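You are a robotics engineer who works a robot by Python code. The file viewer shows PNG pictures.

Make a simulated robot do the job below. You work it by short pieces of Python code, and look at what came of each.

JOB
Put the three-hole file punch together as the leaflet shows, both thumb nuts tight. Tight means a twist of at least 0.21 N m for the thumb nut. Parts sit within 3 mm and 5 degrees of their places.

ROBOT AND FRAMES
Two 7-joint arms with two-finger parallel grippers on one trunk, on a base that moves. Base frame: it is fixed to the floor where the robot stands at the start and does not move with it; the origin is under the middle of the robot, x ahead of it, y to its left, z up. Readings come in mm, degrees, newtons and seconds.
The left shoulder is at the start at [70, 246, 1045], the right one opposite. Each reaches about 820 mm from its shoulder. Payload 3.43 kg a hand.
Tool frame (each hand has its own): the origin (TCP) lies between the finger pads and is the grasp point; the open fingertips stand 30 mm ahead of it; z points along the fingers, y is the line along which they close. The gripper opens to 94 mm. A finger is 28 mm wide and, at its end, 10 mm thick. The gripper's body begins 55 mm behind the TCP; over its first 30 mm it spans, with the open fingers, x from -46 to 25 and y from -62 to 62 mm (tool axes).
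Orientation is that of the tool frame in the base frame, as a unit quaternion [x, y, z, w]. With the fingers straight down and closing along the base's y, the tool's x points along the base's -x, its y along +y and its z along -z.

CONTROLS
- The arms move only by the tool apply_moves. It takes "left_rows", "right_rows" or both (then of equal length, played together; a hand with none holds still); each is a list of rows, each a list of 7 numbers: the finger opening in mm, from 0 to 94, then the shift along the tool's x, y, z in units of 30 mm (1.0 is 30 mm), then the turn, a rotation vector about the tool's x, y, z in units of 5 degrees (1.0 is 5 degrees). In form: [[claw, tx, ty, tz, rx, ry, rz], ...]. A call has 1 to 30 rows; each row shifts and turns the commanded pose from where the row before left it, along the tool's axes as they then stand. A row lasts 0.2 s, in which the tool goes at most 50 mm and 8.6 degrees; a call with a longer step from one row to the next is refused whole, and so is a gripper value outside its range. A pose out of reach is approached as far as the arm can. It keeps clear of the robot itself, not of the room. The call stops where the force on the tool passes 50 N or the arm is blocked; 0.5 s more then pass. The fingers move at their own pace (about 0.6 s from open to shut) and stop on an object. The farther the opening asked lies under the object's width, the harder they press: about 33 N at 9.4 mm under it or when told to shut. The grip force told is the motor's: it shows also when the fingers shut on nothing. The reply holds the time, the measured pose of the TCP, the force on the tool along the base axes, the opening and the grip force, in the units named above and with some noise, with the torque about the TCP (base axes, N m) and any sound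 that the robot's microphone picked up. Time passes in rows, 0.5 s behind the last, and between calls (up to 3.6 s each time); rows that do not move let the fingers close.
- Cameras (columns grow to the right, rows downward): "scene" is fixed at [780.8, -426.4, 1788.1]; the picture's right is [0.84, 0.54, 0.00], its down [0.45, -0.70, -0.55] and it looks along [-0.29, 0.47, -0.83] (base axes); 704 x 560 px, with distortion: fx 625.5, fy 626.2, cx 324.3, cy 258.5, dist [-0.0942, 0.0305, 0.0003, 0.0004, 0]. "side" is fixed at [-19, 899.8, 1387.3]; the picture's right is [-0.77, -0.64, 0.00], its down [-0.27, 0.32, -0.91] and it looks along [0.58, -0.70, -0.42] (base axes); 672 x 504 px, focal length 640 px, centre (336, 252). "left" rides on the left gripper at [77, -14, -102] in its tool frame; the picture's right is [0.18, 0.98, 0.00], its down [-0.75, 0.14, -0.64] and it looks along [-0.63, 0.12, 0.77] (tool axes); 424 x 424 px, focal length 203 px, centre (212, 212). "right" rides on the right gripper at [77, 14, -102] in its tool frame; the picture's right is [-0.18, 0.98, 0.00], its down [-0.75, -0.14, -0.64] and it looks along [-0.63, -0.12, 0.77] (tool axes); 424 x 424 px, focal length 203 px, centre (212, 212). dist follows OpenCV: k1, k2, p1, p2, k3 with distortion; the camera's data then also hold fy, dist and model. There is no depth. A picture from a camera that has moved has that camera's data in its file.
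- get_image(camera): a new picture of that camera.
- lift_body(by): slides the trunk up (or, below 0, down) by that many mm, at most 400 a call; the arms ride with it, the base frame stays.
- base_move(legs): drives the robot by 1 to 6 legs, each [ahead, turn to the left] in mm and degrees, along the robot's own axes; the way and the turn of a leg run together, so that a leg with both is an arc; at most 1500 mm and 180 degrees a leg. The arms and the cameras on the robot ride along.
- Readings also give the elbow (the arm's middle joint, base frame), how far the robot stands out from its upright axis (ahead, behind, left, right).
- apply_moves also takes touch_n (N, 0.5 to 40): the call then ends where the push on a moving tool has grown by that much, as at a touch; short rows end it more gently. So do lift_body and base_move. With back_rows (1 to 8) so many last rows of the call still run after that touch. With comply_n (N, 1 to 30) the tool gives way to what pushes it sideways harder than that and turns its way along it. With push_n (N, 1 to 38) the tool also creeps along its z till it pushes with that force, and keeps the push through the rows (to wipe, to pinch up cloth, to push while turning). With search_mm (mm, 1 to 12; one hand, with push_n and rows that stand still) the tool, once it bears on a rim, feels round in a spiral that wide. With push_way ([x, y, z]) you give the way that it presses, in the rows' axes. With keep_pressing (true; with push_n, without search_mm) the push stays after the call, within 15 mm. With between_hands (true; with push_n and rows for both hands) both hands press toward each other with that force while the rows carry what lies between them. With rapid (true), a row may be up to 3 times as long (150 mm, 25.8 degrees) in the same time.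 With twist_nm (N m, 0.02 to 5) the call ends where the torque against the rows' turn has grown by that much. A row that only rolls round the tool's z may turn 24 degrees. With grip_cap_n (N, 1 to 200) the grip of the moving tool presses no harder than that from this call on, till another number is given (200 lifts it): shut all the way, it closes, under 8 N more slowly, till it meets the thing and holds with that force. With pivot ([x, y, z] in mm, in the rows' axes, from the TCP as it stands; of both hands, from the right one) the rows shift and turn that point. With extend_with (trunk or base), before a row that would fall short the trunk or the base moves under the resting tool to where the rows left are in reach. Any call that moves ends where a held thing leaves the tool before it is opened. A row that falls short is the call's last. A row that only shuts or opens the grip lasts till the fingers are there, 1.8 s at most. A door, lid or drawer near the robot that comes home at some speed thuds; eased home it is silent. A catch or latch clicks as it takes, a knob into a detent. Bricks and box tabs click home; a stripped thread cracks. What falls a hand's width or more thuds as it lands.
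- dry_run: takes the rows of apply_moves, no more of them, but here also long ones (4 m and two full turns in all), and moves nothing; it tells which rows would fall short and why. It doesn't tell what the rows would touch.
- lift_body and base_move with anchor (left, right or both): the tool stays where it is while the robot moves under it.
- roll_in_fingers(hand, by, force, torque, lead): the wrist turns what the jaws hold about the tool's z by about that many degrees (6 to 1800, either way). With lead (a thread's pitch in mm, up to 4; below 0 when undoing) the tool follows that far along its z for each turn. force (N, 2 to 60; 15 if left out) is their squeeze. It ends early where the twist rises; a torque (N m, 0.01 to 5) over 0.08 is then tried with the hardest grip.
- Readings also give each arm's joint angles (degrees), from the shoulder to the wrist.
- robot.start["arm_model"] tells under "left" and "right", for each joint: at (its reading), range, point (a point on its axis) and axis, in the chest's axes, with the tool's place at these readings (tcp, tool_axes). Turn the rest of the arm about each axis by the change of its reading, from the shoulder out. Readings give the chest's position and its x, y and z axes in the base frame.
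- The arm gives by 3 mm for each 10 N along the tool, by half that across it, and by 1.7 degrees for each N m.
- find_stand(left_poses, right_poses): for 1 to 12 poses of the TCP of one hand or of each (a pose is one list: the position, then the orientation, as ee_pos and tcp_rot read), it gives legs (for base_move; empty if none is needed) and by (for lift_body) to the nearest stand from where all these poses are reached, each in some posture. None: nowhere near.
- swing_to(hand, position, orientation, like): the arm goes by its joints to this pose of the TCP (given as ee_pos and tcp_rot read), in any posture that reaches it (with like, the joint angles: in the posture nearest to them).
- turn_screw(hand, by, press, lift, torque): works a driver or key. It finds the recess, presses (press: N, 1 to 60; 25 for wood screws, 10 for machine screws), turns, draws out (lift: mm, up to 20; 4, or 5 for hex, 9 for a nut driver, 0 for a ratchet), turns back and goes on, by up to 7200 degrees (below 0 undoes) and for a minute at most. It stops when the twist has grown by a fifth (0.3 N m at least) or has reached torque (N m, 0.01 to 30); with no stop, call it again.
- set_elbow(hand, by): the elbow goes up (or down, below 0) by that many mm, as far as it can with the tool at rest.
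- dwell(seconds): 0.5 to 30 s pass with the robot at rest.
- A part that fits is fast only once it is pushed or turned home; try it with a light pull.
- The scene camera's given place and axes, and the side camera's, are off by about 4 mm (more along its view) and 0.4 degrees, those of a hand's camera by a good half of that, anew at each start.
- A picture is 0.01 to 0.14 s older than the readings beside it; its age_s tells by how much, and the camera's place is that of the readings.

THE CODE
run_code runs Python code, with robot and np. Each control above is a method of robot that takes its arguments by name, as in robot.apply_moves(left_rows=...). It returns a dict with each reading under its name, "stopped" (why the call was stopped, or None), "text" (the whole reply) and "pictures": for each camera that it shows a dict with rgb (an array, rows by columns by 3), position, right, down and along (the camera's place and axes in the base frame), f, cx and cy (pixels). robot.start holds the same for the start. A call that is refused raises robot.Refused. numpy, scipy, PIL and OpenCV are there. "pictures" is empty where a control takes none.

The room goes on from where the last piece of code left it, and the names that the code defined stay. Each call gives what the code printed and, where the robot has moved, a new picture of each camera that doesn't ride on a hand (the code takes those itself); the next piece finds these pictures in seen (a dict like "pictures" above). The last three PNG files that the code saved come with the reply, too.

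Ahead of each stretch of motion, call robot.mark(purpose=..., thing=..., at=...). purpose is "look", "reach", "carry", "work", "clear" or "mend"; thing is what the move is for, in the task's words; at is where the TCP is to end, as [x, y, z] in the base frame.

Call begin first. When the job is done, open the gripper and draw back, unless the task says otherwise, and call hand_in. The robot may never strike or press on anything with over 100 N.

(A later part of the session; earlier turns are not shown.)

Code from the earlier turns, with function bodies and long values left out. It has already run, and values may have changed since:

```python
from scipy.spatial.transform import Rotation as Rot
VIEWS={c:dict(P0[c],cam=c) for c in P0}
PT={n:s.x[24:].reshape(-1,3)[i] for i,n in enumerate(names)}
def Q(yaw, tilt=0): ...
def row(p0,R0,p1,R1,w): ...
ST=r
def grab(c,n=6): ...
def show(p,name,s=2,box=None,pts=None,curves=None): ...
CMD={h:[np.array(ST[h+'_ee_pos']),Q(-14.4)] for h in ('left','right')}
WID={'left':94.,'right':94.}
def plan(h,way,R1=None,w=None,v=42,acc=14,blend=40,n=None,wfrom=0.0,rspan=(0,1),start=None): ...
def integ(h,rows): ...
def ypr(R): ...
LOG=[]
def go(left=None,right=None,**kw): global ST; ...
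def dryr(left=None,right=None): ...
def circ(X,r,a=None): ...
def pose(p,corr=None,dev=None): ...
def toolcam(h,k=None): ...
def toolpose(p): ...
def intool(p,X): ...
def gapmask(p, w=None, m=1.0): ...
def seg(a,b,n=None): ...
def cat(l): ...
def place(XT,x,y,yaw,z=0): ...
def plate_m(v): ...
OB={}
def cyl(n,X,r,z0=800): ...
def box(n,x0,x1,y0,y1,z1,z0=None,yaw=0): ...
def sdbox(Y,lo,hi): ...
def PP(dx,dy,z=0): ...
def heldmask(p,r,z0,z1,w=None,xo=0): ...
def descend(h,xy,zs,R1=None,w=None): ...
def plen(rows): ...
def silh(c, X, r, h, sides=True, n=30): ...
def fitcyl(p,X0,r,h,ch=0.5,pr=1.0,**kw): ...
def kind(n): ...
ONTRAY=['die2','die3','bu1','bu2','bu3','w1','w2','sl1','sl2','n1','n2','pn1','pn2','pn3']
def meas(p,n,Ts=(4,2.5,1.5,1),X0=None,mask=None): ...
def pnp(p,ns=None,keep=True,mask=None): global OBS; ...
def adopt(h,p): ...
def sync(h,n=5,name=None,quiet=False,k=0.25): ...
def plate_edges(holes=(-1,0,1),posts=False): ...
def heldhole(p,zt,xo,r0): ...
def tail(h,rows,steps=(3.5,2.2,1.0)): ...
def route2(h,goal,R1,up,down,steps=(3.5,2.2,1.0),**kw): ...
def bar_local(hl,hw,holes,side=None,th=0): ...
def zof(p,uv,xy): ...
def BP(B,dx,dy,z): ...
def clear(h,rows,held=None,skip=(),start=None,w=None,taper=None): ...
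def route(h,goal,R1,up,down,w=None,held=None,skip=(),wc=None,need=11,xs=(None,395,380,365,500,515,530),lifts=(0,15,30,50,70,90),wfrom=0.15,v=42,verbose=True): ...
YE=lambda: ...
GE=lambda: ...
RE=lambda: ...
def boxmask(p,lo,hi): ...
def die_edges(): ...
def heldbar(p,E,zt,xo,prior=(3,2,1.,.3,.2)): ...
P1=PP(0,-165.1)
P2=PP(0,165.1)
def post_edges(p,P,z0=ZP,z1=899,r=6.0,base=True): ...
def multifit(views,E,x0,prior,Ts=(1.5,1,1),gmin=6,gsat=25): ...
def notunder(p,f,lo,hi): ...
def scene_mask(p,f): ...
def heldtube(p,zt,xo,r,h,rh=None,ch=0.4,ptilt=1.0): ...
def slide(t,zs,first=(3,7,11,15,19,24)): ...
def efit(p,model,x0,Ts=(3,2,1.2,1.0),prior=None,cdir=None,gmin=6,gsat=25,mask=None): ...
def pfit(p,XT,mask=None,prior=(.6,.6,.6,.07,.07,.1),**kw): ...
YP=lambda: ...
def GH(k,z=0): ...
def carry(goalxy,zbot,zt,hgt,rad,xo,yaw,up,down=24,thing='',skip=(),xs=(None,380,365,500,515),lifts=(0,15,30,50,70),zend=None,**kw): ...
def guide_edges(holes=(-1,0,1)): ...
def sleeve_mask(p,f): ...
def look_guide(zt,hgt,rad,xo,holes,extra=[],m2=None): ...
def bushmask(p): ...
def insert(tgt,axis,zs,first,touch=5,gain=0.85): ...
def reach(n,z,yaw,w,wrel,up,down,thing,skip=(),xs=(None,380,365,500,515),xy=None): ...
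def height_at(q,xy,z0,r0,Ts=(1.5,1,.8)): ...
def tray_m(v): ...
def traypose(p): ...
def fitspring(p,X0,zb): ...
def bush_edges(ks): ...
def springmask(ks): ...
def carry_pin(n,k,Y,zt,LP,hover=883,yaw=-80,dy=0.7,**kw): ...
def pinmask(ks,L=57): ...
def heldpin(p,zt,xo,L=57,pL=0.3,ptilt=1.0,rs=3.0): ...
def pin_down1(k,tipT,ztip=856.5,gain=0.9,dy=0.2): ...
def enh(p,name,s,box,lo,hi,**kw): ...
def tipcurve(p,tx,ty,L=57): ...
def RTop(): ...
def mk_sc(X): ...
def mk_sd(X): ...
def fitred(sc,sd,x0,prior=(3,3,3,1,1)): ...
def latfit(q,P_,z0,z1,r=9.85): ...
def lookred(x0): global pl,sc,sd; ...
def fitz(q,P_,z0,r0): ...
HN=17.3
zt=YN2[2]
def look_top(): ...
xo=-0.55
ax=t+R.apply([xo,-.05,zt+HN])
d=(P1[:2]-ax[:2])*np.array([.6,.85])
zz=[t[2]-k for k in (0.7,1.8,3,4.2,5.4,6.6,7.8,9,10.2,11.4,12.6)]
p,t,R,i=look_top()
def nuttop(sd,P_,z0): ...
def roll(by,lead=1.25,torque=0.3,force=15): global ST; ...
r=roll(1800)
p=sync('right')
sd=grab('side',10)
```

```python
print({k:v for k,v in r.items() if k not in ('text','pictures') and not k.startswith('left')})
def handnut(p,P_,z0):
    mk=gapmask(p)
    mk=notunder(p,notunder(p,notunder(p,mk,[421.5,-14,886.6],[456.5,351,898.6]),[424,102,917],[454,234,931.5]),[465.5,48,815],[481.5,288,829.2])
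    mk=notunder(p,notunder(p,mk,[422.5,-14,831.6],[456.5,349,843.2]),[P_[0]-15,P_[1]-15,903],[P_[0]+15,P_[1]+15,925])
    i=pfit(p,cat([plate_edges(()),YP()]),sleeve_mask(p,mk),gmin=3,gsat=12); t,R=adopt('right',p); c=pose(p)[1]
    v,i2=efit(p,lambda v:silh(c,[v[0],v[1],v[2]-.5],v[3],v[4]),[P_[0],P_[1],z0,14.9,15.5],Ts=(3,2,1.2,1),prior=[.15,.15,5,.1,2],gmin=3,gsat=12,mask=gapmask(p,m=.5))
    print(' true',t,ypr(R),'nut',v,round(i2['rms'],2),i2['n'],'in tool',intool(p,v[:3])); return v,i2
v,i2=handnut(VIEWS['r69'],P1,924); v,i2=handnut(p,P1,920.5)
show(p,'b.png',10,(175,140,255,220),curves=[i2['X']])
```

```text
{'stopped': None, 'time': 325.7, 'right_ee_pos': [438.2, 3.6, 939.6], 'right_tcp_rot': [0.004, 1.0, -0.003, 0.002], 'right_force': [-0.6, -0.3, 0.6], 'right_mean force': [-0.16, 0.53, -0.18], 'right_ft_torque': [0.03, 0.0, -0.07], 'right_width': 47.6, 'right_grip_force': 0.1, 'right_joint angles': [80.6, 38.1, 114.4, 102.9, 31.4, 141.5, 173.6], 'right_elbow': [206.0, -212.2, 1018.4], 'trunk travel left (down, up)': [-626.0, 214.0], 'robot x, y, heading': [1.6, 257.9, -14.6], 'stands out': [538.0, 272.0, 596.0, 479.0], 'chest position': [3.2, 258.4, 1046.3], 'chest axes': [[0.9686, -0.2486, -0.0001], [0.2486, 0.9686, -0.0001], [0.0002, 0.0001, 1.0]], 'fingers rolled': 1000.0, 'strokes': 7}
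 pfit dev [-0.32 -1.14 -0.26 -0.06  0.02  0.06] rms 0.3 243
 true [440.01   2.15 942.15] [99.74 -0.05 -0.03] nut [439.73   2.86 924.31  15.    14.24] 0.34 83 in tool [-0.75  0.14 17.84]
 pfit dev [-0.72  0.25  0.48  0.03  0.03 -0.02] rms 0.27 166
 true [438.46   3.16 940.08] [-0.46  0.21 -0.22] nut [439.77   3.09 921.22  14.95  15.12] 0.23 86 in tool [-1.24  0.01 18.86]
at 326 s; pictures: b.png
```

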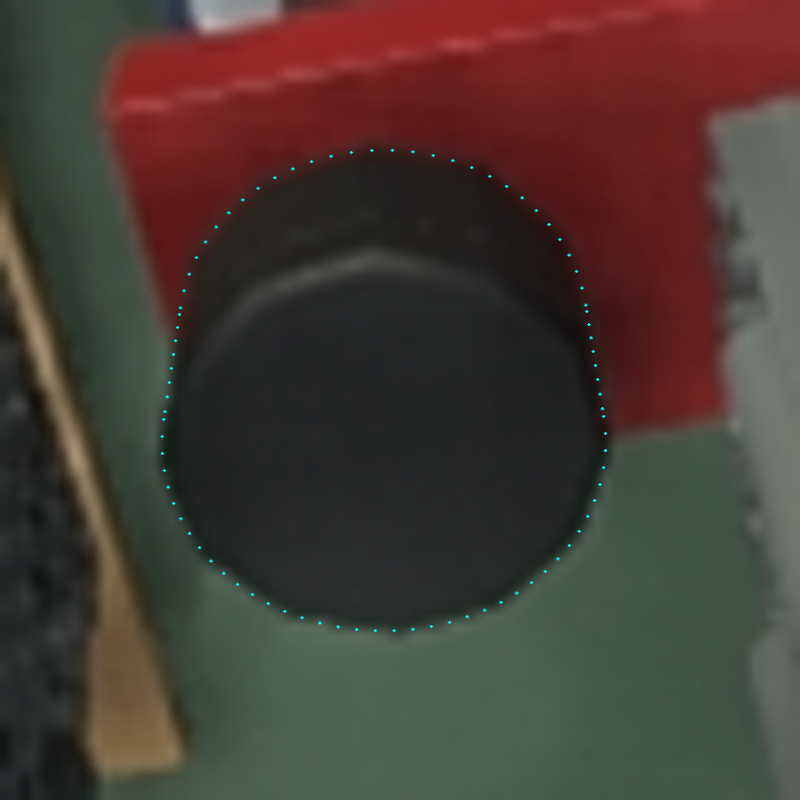

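```python
def roll(by,lead=1.25,torque=0.3,force=15):
    global ST
    r=robot.roll_in_fingers(hand='right',by=by,force=force,torque=torque,lead=lead); ST=r; LOG.append(r['text'])
    print('stopped:',r['stopped']); print('\n'.join(l for l in r['text'].split('\n') if not l.startswith(('left','chest','stands','trunk'))))
    CMD['right']=[np.array(r['right_ee_pos']),Rot.from_quat(r['right_tcp_rot'])]; WID['right']=r['right_width']; print(ypr(CMD['right'][1])); return r
r=roll(1440)
p=sync('right'); sd=grab('side',10); v,i2=handnut(p,P1,919)
show(sd,'a.png',20,(440,230,490,285)); show(p,'b.png',3,(0,0,424,300),curves=[i2['X']])
```

```text
stopped: the twist at the wrist rose to the torque asked for
time: 348.6
right_ee_pos: [440.0, 4.9, 940.1]
right_tcp_rot: [-0.704, 0.71, -0.001, 0.0]
right_force: [0.6, 0.5, 0.0]
right_mean force: [-0.09, 0.16, 0.0]
right_ft_torque: [-0.02, 0.01, 0.0]
right_width: 47.6
right_grip_force: 0.0
right_joint angles: [96.3, 41.2, 95.9, 102.7, 54.4, 122.5, 95.9]
right_elbow: [196.3, -220.1, 1074.3]
robot x, y, heading: [1.6, 257.9, -14.6]
fingers rolled: 98.0
strokes: 3
stopped: the twist at the wrist rose to the torque asked for
[89.51  0.08 -0.08]
r71 fused [440.07   4.01 939.63] [89.55  0.09 -0.08] diff to cmd [ 0.07 -0.89 -0.47] cam-read [ 0.13 -1.79 -0.95]
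 pfit dev [-0.14 -0.97  0.17 -0.04  0.01  0.01] rms 0.25 187
 true [439.9    2.96 939.74] [89.56  0.09 -0.12] nut [439.51   2.92 920.12  14.95  14.53] 0.28 85 in tool [-0.01  0.42 19.62]
at 349 s; pictures: scene, side, a.png, b.png
```

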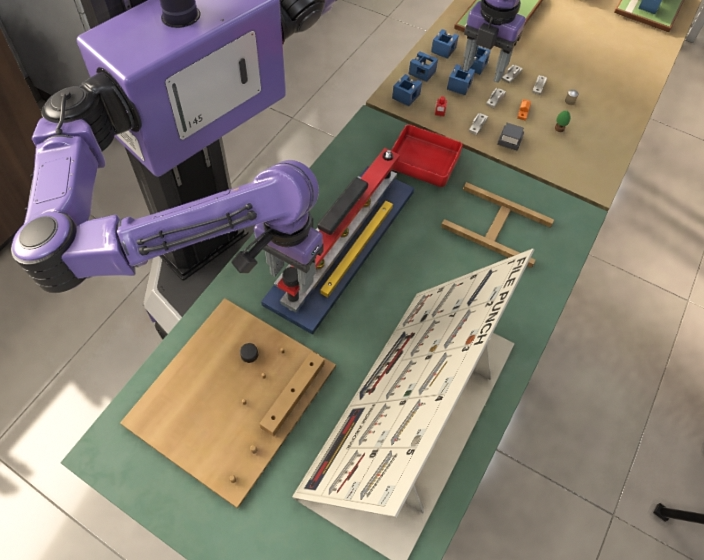

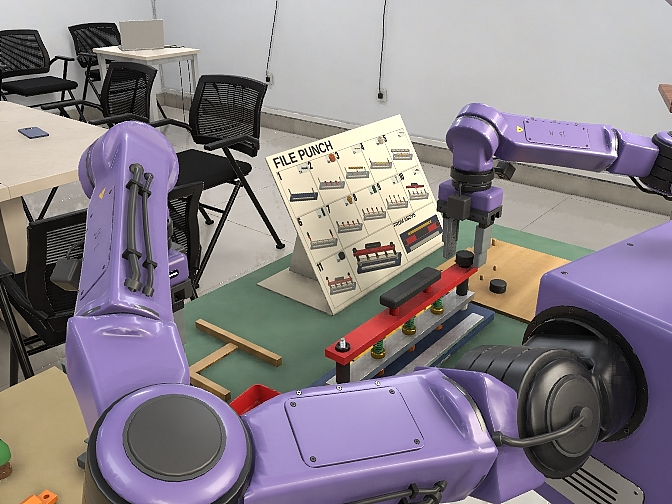

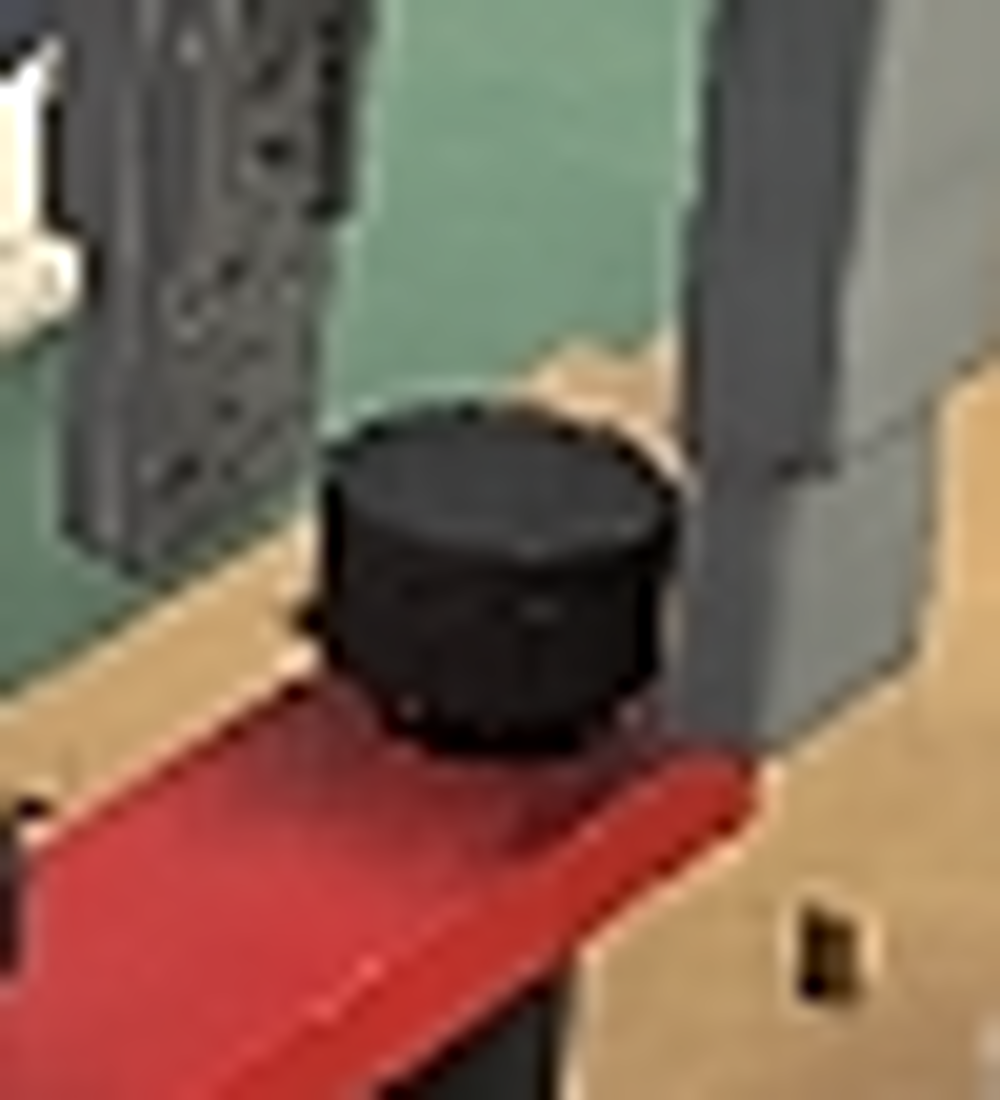

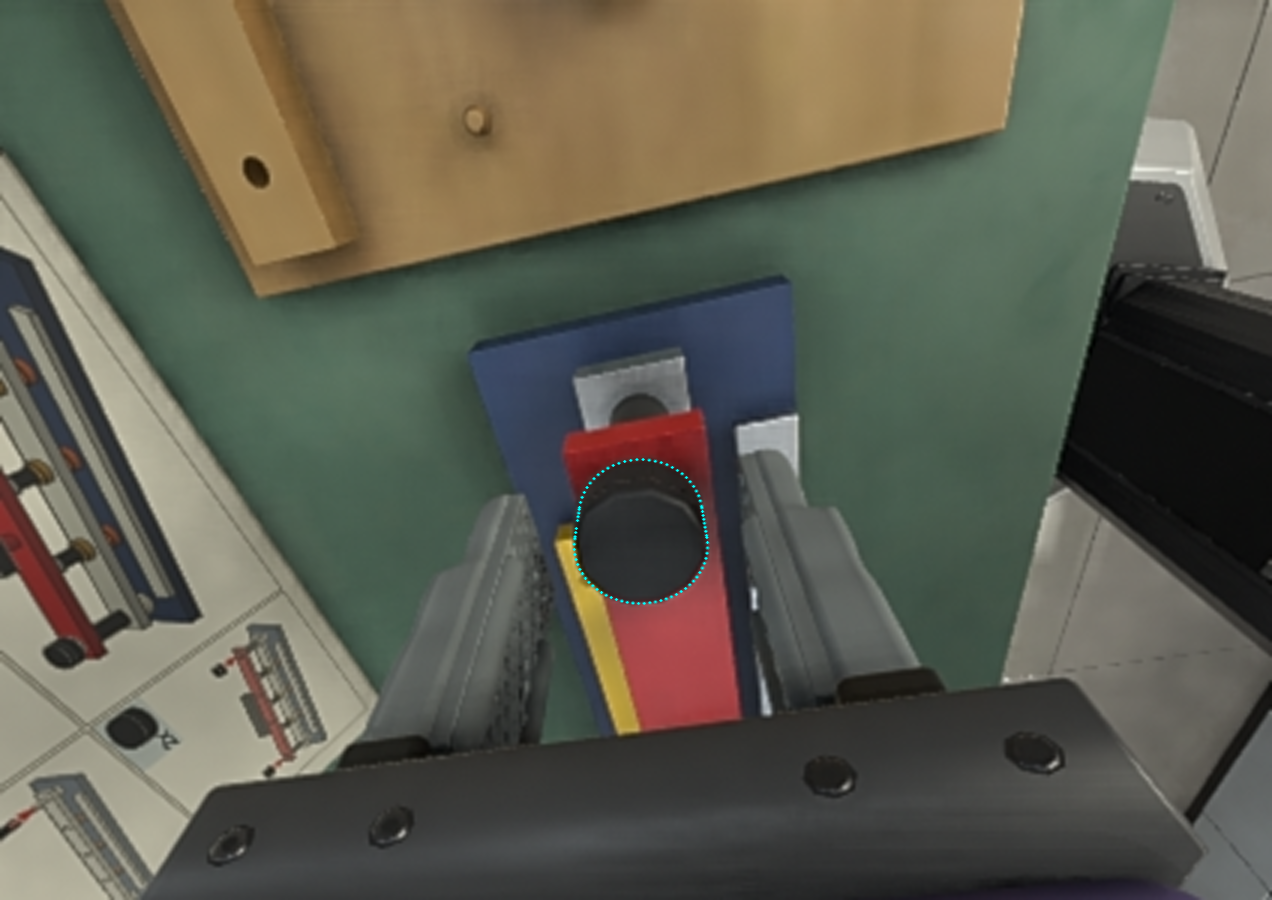

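```python
cyl('nut_1',np.r_[P1[:2],920.5],15.3,903)
print(CMD['right'][0],ypr(CMD['right'][1]),WID)
WID['right']=48
rows=route2('right',[*PT['n1'][:2],841.],Q(150),42,60,w=48,skip=('n1',),xs=(None,),need=8)
c=clear('right',rows,skip=('n1',)); print(c,len(rows))
for k in range(1,len(rows)+1): q_=integ('right',rows[:k]); print(q_[0],ypr(q_[1])[0])
print(dryr(right=rows))
```

```text
[439.9    2.96 939.74] [89.52  0.08 -0.08] {'left': 54.0, 'right': 47.6}
route 212 12 rows {'finger': (9.3, 'nut_1', 4), 'body': (26.3, 'redbar', 11), 'cam': (106.0, 'rack', 11)} [[440.0, 3.0, 982.0], [425.0, -114.0, 901.0], [425.0, -114.0, 848.0]]
{'finger': (8.5, 'nut_1', 0), 'body': (20.5, 'redbar', 12), 'cam': (93.9, 'rack', 14)} 15
[439.9    2.96 945.08] 89.52383388425176
[439.89   2.84 958.05] 89.52383388425176
[438.49  -8.35 971.66] 95.63579488384345
[436.05 -27.99 960.44] 103.67784664692154
[433.71 -46.76 947.53] 111.71989528333981
[431.38 -65.52 934.61] 119.76194035760642
[429.04 -84.28 921.7 ] 127.80398175720369
[ 426.94 -101.16  906.52] 135.8460197096892
[ 425.64 -111.61  886.36] 143.88805477214294
[ 425.3  -114.37  866.02] 150.0
[ 425.3  -114.37  853.04] 150.0
[ 425.3  -114.37  847.7 ] 150.0
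[ 425.3  -114.37  844.2 ] 150.0
[ 425.3  -114.37  842.  ] 150.0
[ 425.3  -114.37  841.  ] 150.0
every row is in reach
at 349 s; pictures: scene, side
```

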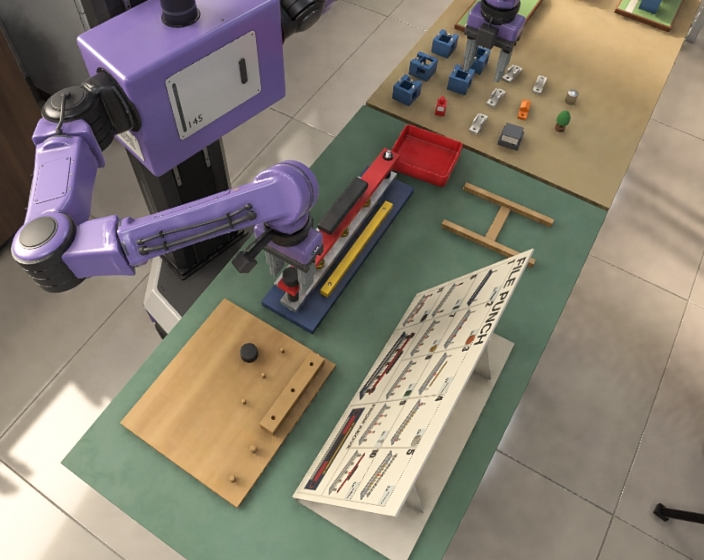

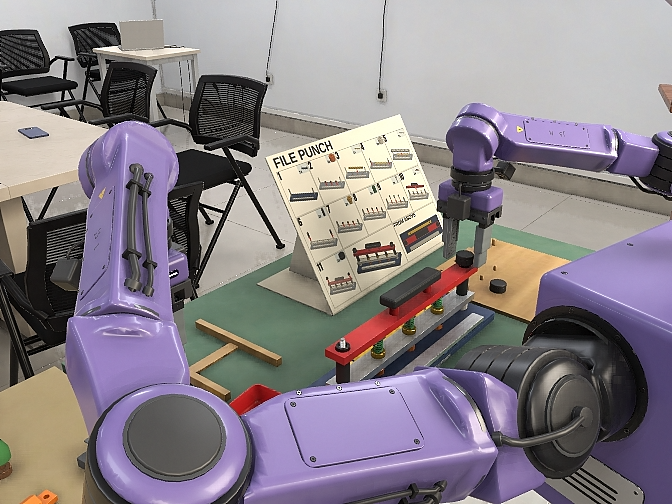

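```python
t0=CMD['right'][0]; goal=np.r_[PT['n1'][:2],841.]
rows=tail('right',plan('right',[t0+[0,0,46],[goal[0],goal[1],958],goal+[0,0,6.7]],Q(150),w=48,blend=[24,62],rspan=(.12,.85)))
c=clear('right',rows,skip=('n1',)); c2=clear('right',rows[3:],skip=('n1',),start=integ('right',rows[:3])); print(c,c2,len(rows)); assert min(v[0] for v in c.values())>7
d=dryr(right=rows); assert 'every' in d,d
robot.mark(purpose='reach',thing='thumb nut',at=[425,-114,841])
r=go(right=rows); p=sync('right'); cv_=pnp(p)
X,r_,i,ok=meas(p,'n1'); Y=intool(p,X); print(X,r_,ok,Y)
show(p,'a.png',3,(0,0,424,280),curves=cv_)
```

```text
{'finger': (8.5, 'nut_1', 0), 'body': (20.5, 'redbar', 13), 'cam': (93.9, 'rack', 15)} {'finger': (17.9, 'peg0', 12), 'body': (20.5, 'redbar', 10), 'cam': (93.9, 'rack', 12)} 16
t 352.1 stopped: None {}
  right pos [426.1, -113.6, 841.9] cmd [ 425.3  -114.37  841.  ] yaw/tilt [149.73  -0.08   0.14] F [-0.2, 0.3, 0.0] T [0.01, -0.02, 0.04] w 47.6 g 0.1 q [ 91.  58.  86. 104.  57. 105.  29.]
  text: ["right joints allow a turn about the tool's z of: [180.0, -200.0]"]
r72 fused [ 425.62 -113.08  841.9 ] [149.72  -0.08   0.19] diff to cmd [0.32 1.29 0.9 ] cam-read [-0.96  1.04  0.01]
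 pnp dev [ 0.21 -0.19 -0.18 -0.01 -0.01  0.  ] [('n1', np.float64(14.9), [-0.0, 0.0])]
 true [ 425.86 -113.29  841.7 ] [149.72  -0.06   0.17]
[ 425.27 -114.35  822.67] 14.94368554112011 True [ 0.08  1.25 19.03]
at 352 s; pictures: scene, side, a.png
```

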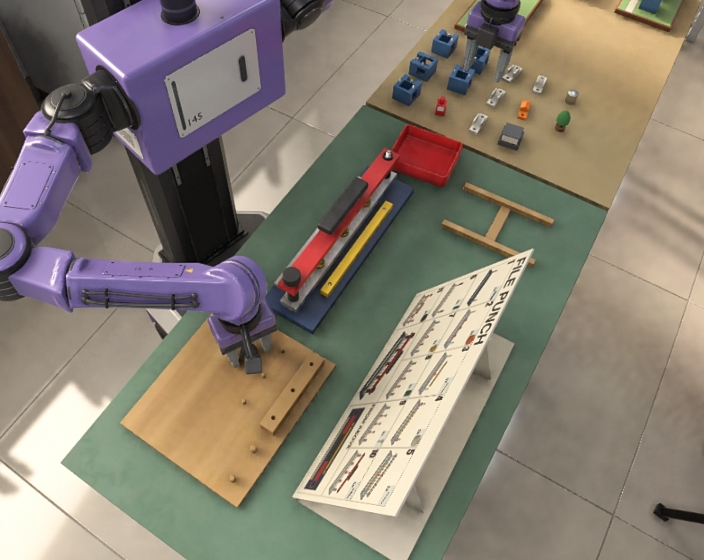

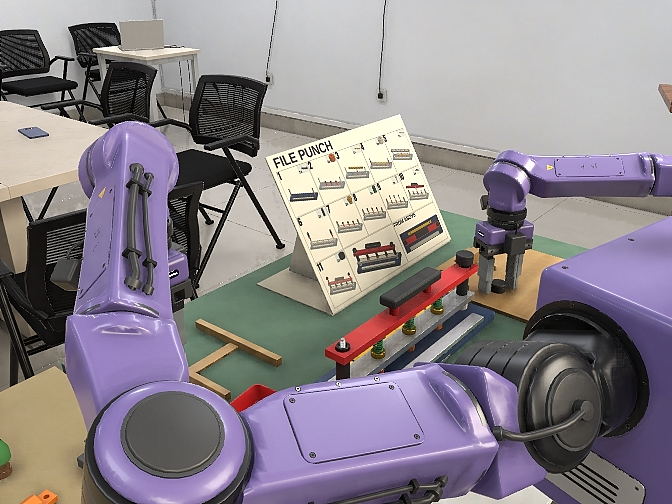

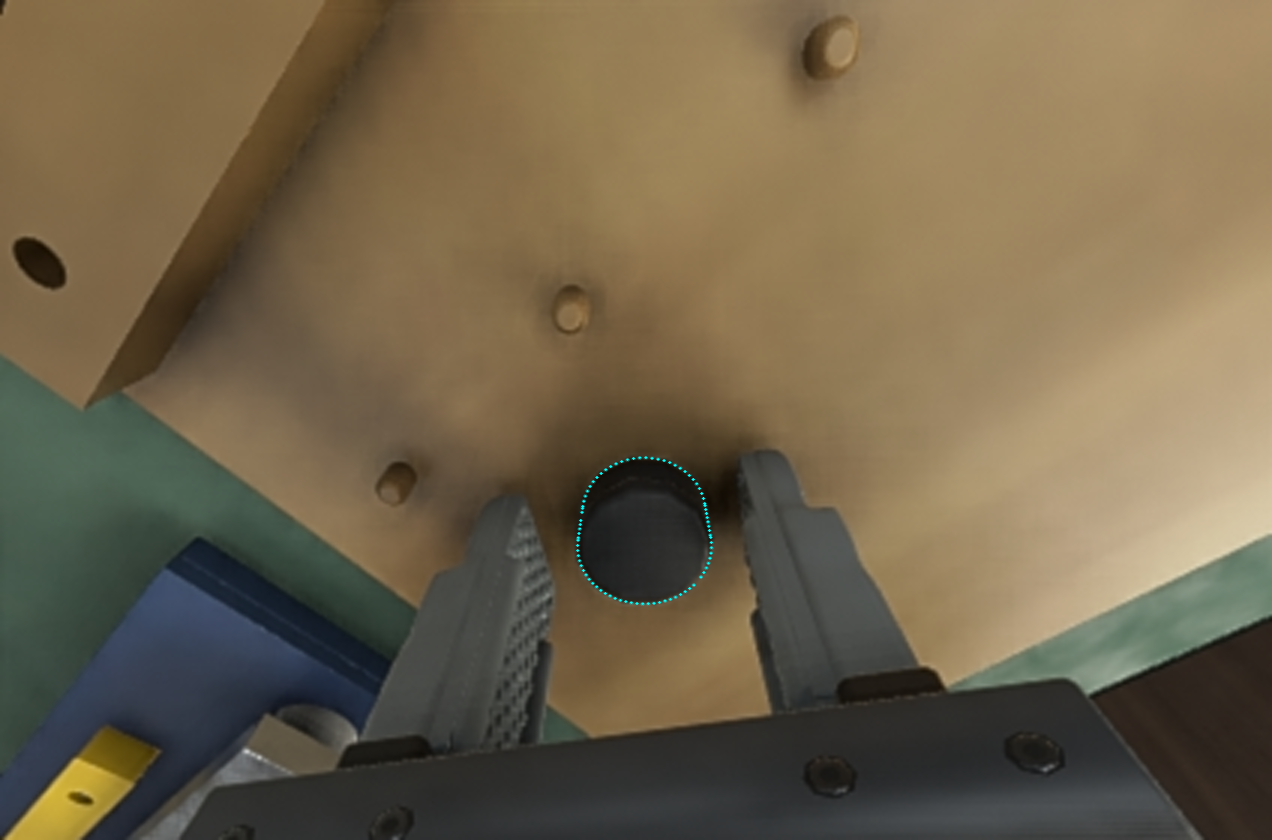

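```python
zt=Y[2]; xo=Y[0]; OB.pop('n1'); ONTRAY.remove('n1')
t0,R0=CMD['right']
cl=[row(t0,R0,t0+R0.apply([0,Y[1]*.6,0]),R0,0),[0,0,0,0,0,0,0]]
st=integ('right',cl); WID['right']=0
goal=np.r_[P2[:2],919+zt+HN]-Q(-80).apply([xo,0,0])
rows=tail('right',cl+plan('right',[[st[0][0],st[0][1],992],[goal[0],goal[1],992],goal+[0,0,6.7]],Q(-80),blend=[85,26],start=st,rspan=(.1,.95)))
c=clear('right',rows[:-4],held=([xo-15,-15,zt],[xo+15,15,zt+HN]),w=30); print(c,len(rows)); assert min(v[0] for v in c.values())>12
d=dryr(right=rows+[[0,0,0,.6,0,0,0]]); print(d); assert 'every' in d,d
robot.mark(purpose='carry',thing='thumb nut',at=[439,333,944])
r=go(right=rows)
p,t,R,i=look_top()
B,v,i1=heldtube(p,zt,xo,15,16,ptilt=.3)
show(p,'a.png',3,(0,0,424,300),curves=[i['X']])
show(p,'b.png',10,(175,130,255,220),curves=[i1['X']],pts=[np.r_[P2[:2],913]]); print(P2)
```

```text
{'finger': (23.6, 'peg0', 0), 'body': (19.5, 'redbar', 0), 'cam': (94.4, 'rack', 0), 'held': (20.2, 'post2', 22)} 27
every row is in reach
t 358.0 stopped: None {}
  right pos [439.4, 331.8, 954.9] cmd [439.42 333.03 955.33] yaw/tilt [-80.02  -0.06  -0.25] F [0.2, -1.0, 0.2] T [-0.02, -0.01, 0.01] w 29.8 g 32.9 q [108. -14.  87.  68.  74. 110. -68.]
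  text: ["right joints allow a turn about the tool's z of: [280.0, -100.0]"]
r73 fused [439.49 331.75 954.74] [-80.    -0.1   -0.18] diff to cmd [ 0.07 -1.28 -0.59] cam-read [ 0.19 -0.1  -0.33]
 pfit dev [-0.09  0.98  0.15  0.04  0.    0.01] rms 0.24 143
 true [439.41 332.81 954.82] [-79.99  -0.1   -0.13]
 held tube [-0.05 -0.09  0.09 15.09  0.  ] 0.37 66 bottom [439.26 332.69 919.8 ] top [439.29 332.7  935.8 ]
[439.41 333.1    0.  ]
at 358 s; pictures: scene, side, a.png, b.png
```

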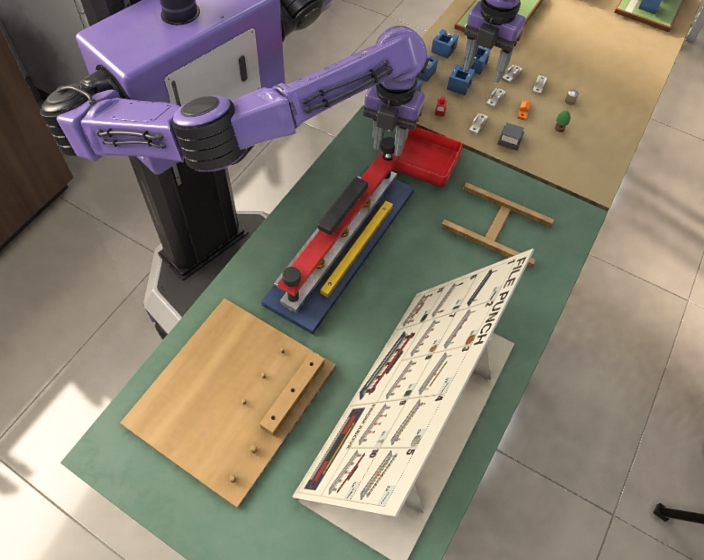

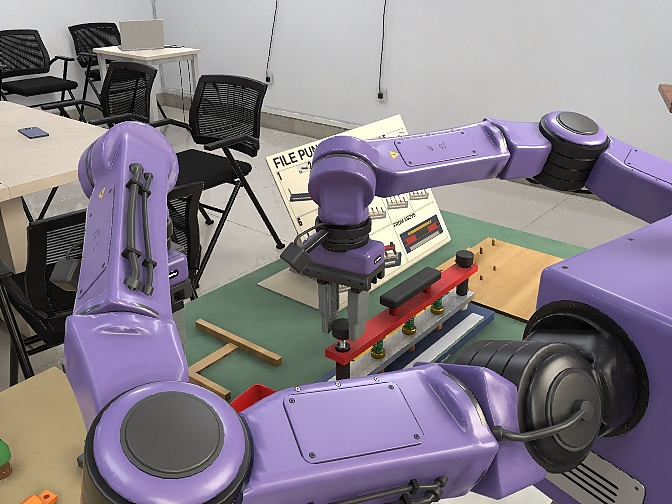

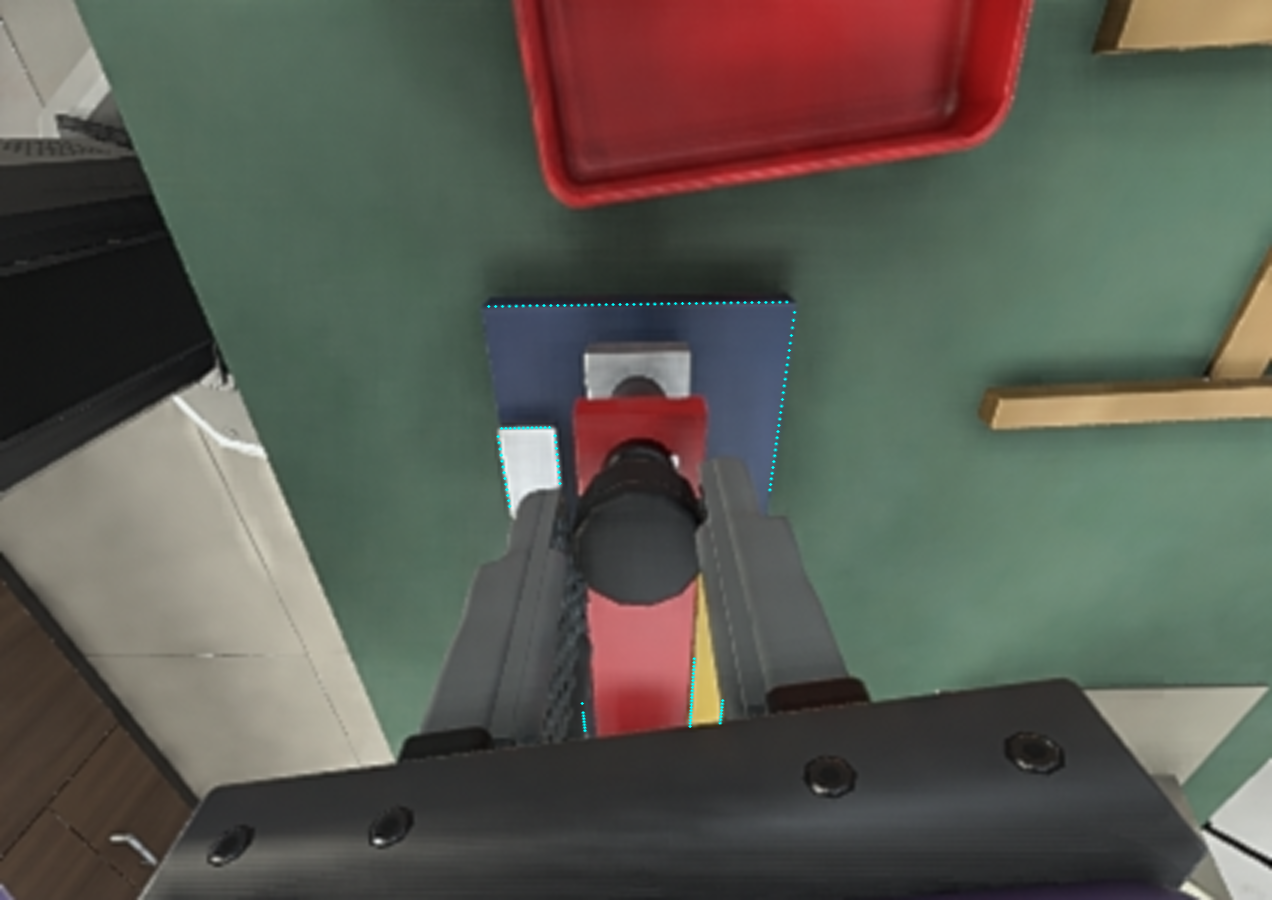

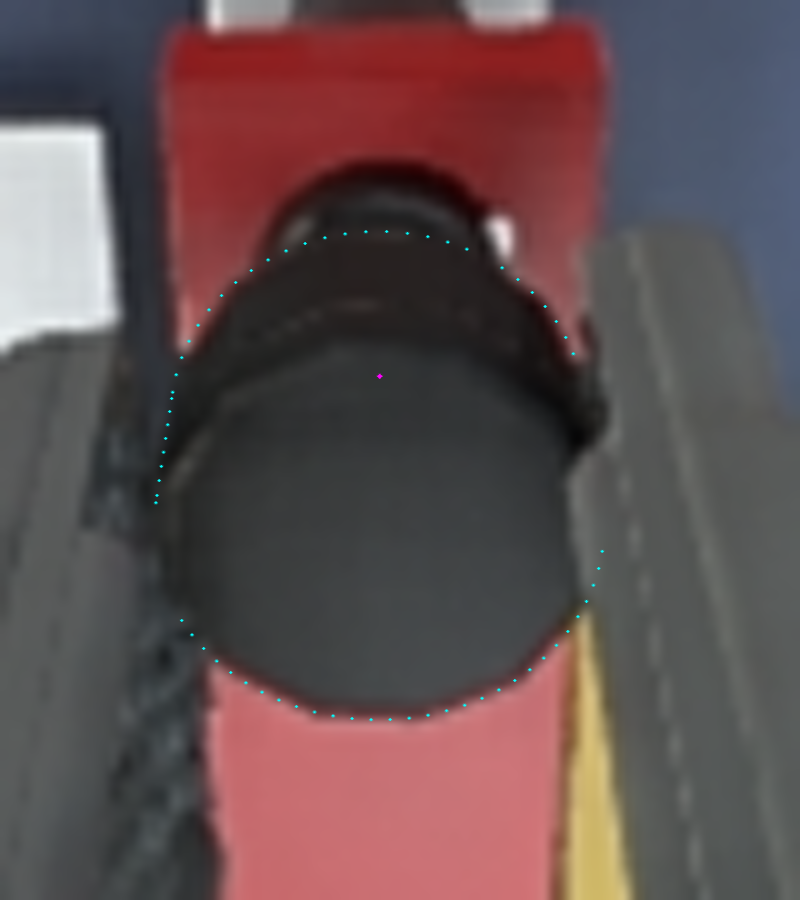

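```python
xo=0.0
ax=t+R.apply([xo,-.05,zt+16]); d=(P2[:2]-ax[:2])*.7; print(ax,d)
zz=list(np.linspace(t[2]-1,942.3,9))
r=go(right=descend('right',t[:2]+d,zz),touch_n=4)
p,t,R,i=look_top()
print('nut top',t+R.apply([xo,-.05,zt]))
sd=grab('side',10); show(sd,'a.png',18,(315,310,370,365),curves=[silh(pose(sd)[1],t+R.apply([xo,-.05,zt]),15,16)[0]]); print(nuttop(sd,P2,924.8))
```

```text
[439.3  332.72 919.8 ] [0.08 0.27]
t 360.1 stopped: None {}
  right pos [441.0, 332.8, 943.9] cmd [439.48 333.08 942.3 ] yaw/tilt [-80.18   0.1   -0.24] F [3.8, 0.1, 2.0] T [-0.06, -0.06, 0.02] w 29.8 g 33.0 q [107. -14.  86.  69.  74. 108. -66.]
  text: ["right joints allow a turn about the tool's z of: [270.0, -100.0]"]
r74 fused [440.44 332.79 944.02] [-80.13   0.11  -0.23] diff to cmd [ 0.96 -0.28  1.72] cam-read [-1.12 -0.02  0.23]
 pfit dev [-0.63  0.43 -0.16  0.03  0.04 -0.01] rms 0.18 104
 true [439.73 333.26 943.82] [-80.14   0.07  -0.21]
nut top [439.7  333.19 924.8 ]
(np.float64(924.88), 0.11, 13)
at 360 s; pictures: scene, side, a.png
```

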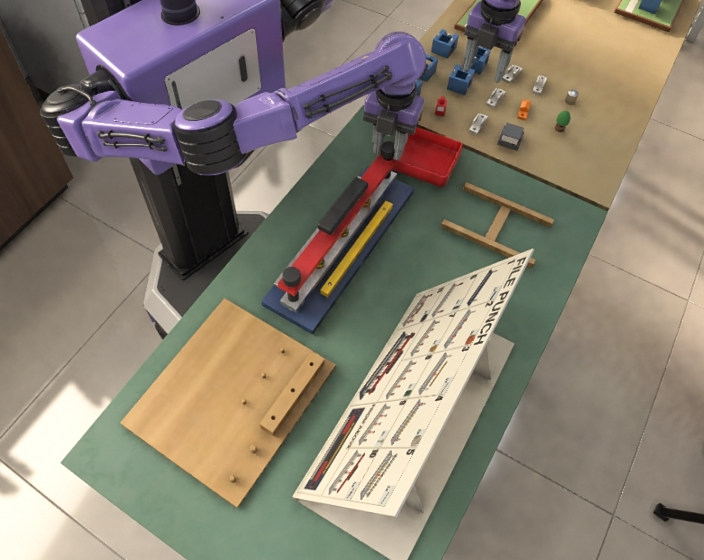

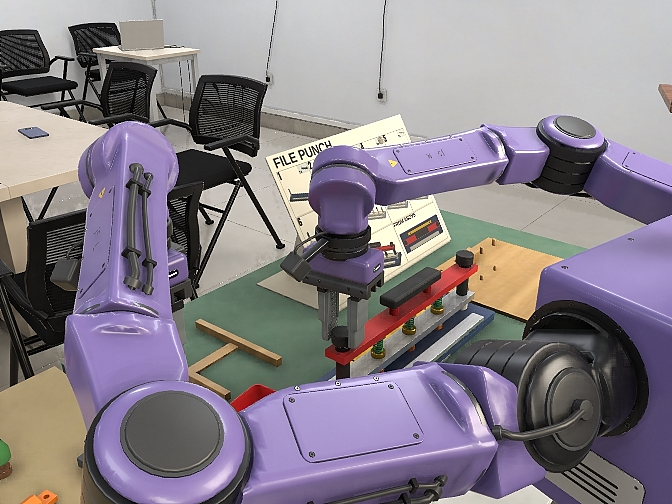

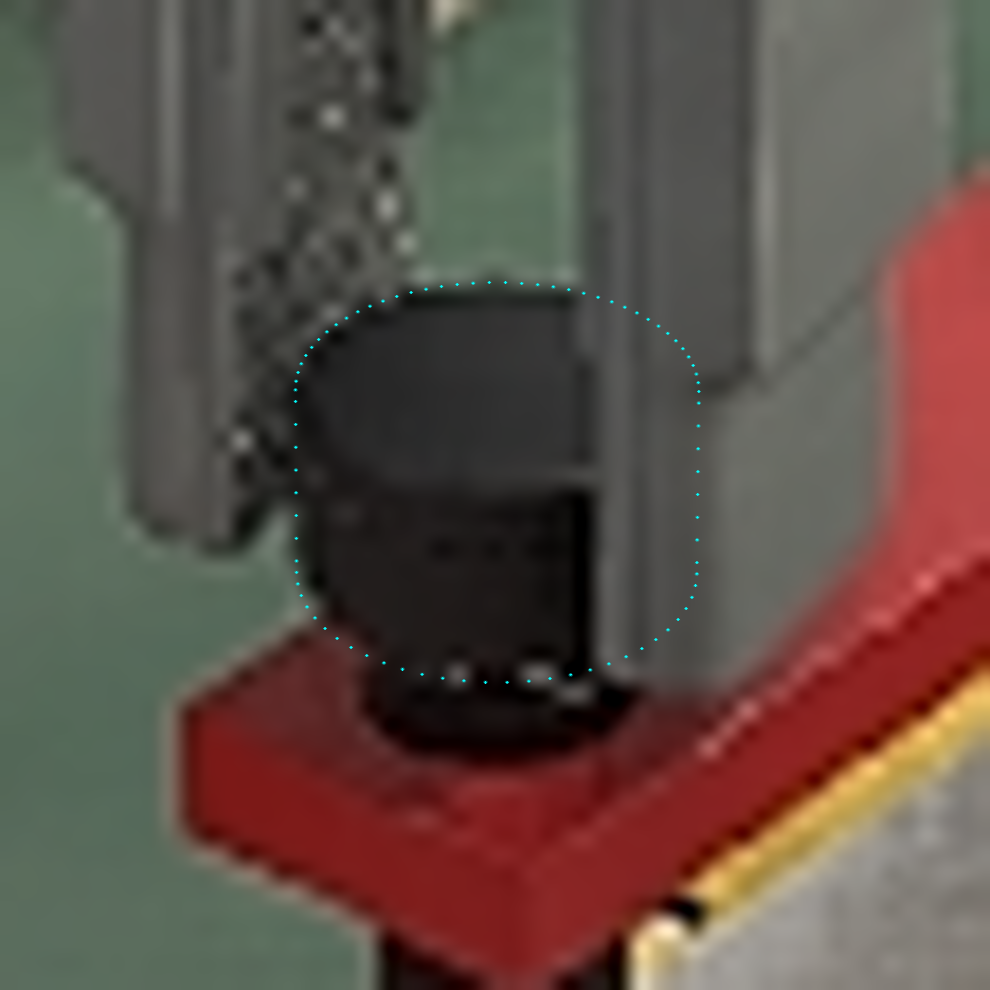

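```python
robot.mark(purpose='work',thing='thumb nut',at=[439,333,939])
r=roll(1800)
p=sync('right'); sd=grab('side',10); v,i2=handnut(p,P2,921); print(nuttop(sd,P2,v[2]))
show(sd,'a.png',18,(315,310,370,365)); show(p,'b.png',3,(0,0,424,300),curves=[i2['X']])
```

```text
stopped: None
time: 422.1
right_ee_pos: [440.0, 334.3, 940.6]
right_tcp_rot: [-0.17, 0.985, -0.01, -0.003]
right_force: [-0.5, 0.0, -0.2]
right_mean force: [-0.38, 0.17, -0.33]
right_ft_torque: [-0.02, -0.04, 0.03]
right_width: 46.3
right_grip_force: 0.1
right_joint angles: [83.3, -18.7, 110.9, 67.8, 19.4, 141.5, 173.6]
right_elbow: [296.6, 50.0, 1032.8]
robot x, y, heading: [1.6, 257.9, -14.6]
fingers rolled: 1160.0
strokes: 7
[19.58 -0.14 -1.19]
r75 fused [440.25 334.17 941.14] [19.62 -0.12 -1.13] diff to cmd [ 0.25 -0.13  0.54] cam-read [ 0.49 -0.26  1.07]
 pfit dev [-0.91 -0.96  0.15 -0.06  0.04  0.03] rms 0.2 171
 true [439.25 333.14 941.21] [19.65 -0.17 -1.19] nut [439.32 333.37 922.17  15.    14.43] 0.31 85 in tool [-0.34  0.55 19.04]
(np.float64(920.6), 0.45, 4)
at 422 s; pictures: scene, side, a.png, b.png
```

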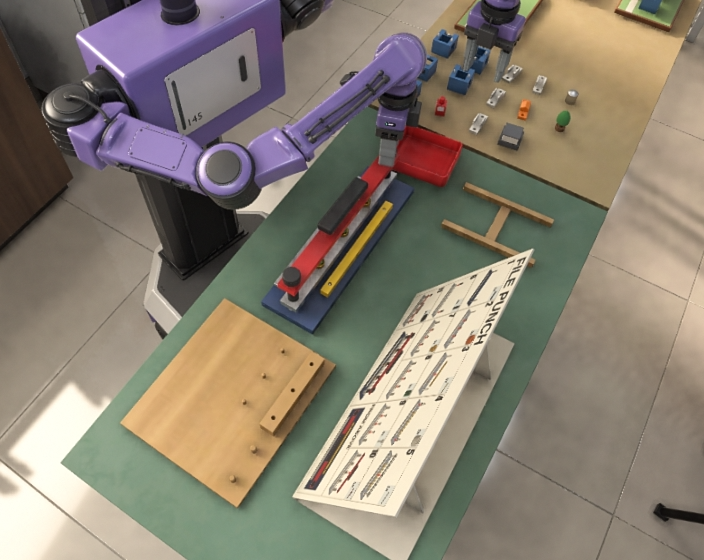

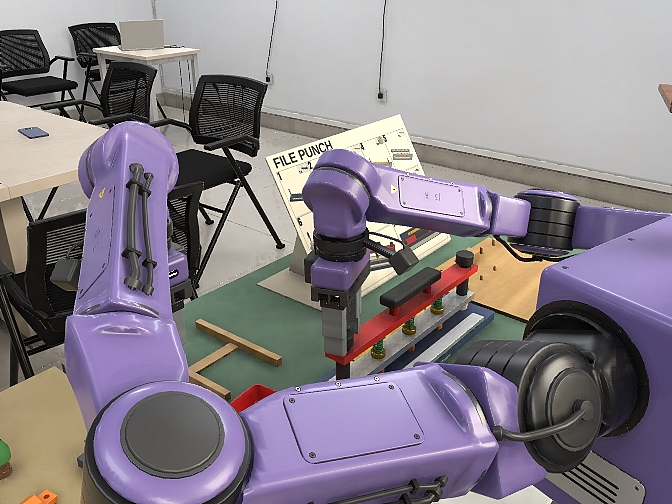

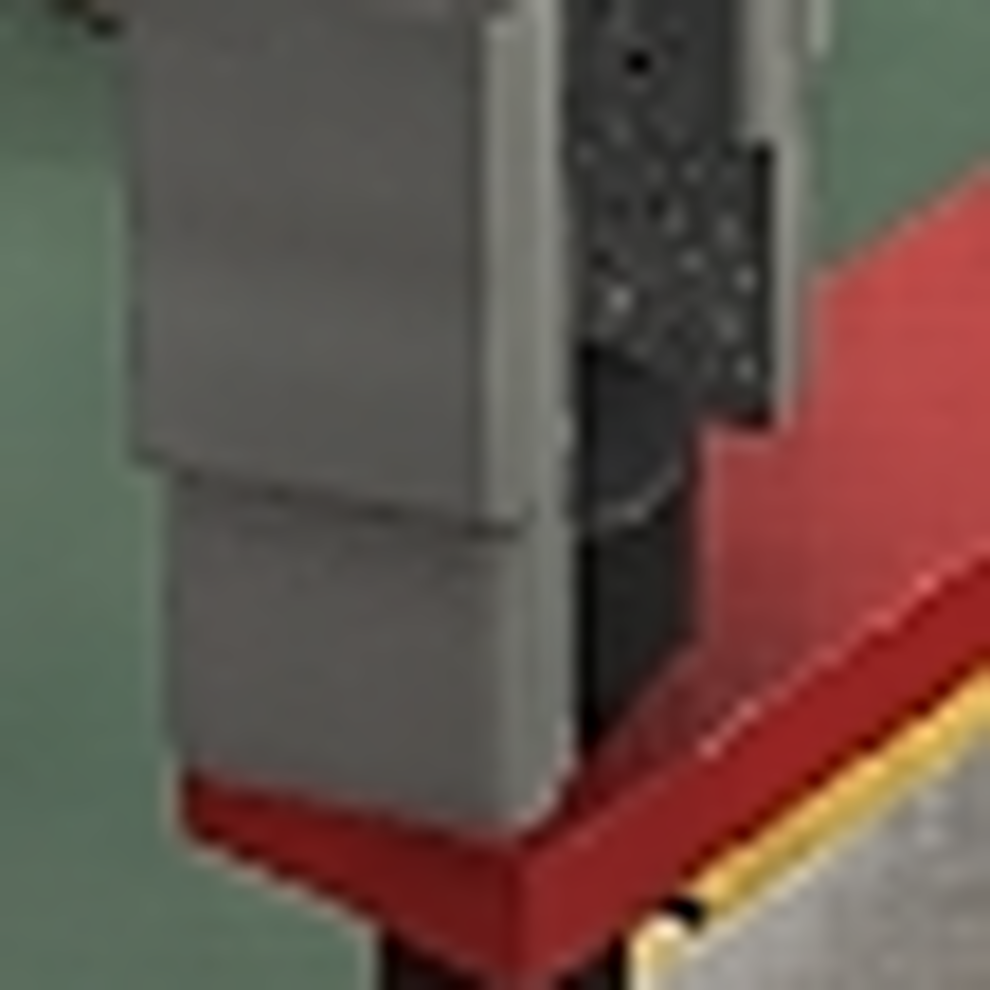

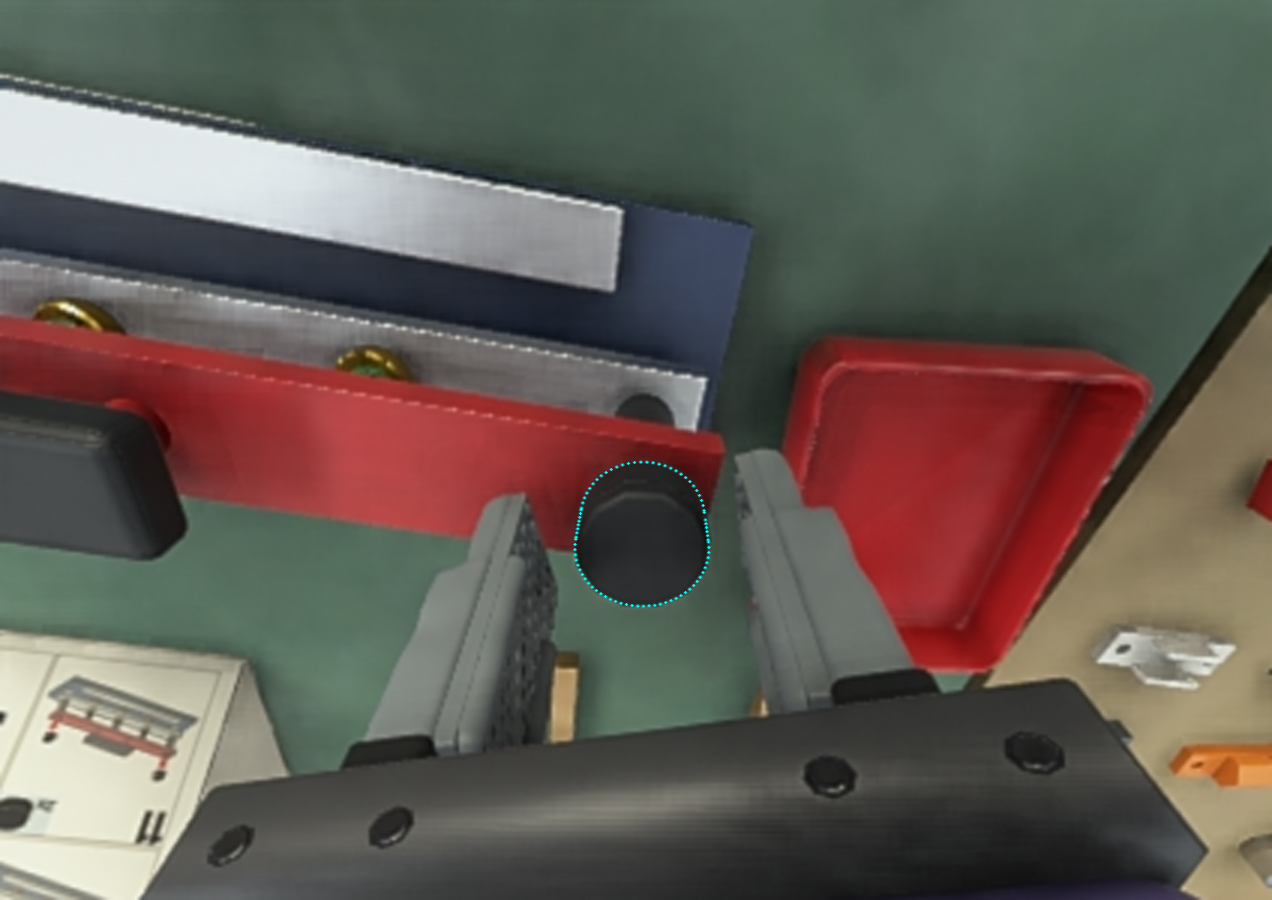

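```python
r=roll(1080)
p=sync('right'); sd=grab('side',10); v,i2=handnut(p,P2,920.3); print(nuttop(sd,P2,v[2]),nuttop(sd,P1,920.3))
show(sd,'a.png',18,(315,310,370,365)); show(p,'b.png',3,(0,0,424,300),curves=[i2['X']])
```

```text
stopped: the twist at the wrist rose to the torque asked for
time: 467.8
right_ee_pos: [440.7, 333.6, 938.0]
right_tcp_rot: [-0.654, 0.756, -0.004, -0.009]
right_force: [-0.3, -0.6, 0.4]
right_mean force: [-0.04, 0.02, 0.16]
right_ft_torque: [-0.01, -0.01, -0.03]
right_width: 47.0
right_grip_force: 0.0
right_joint angles: [92.5, -16.0, 101.0, 67.8, 43.5, 126.7, 122.9]
right_elbow: [300.3, 36.8, 1073.5]
robot x, y, heading: [1.6, 257.9, -14.6]
fingers rolled: 338.0
strokes: 5
stopped: the twist at the wrist rose to the torque asked for
[81.73 -0.48 -1.02]
r76 fused [440.86 333.28 938.87] [81.79 -0.43 -0.95] diff to cmd [ 0.16 -0.32  0.87] cam-read [ 0.32 -0.64  1.75]
 pfit dev [-0.97 -0.19 -0.16 -0.01  0.07 -0.  ] rms 0.29 173
 true [439.76 333.07 938.67] [81.78 -0.5  -0.96] nut [439.34 333.12 920.66  14.9   14.81] 0.22 86 in tool [-0.31  0.31 18.01]
(np.float64(919.98), 0.08, 12) (np.float64(920.38), 0.16, 14)
at 468 s; pictures: scene, side, a.png, b.png
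```

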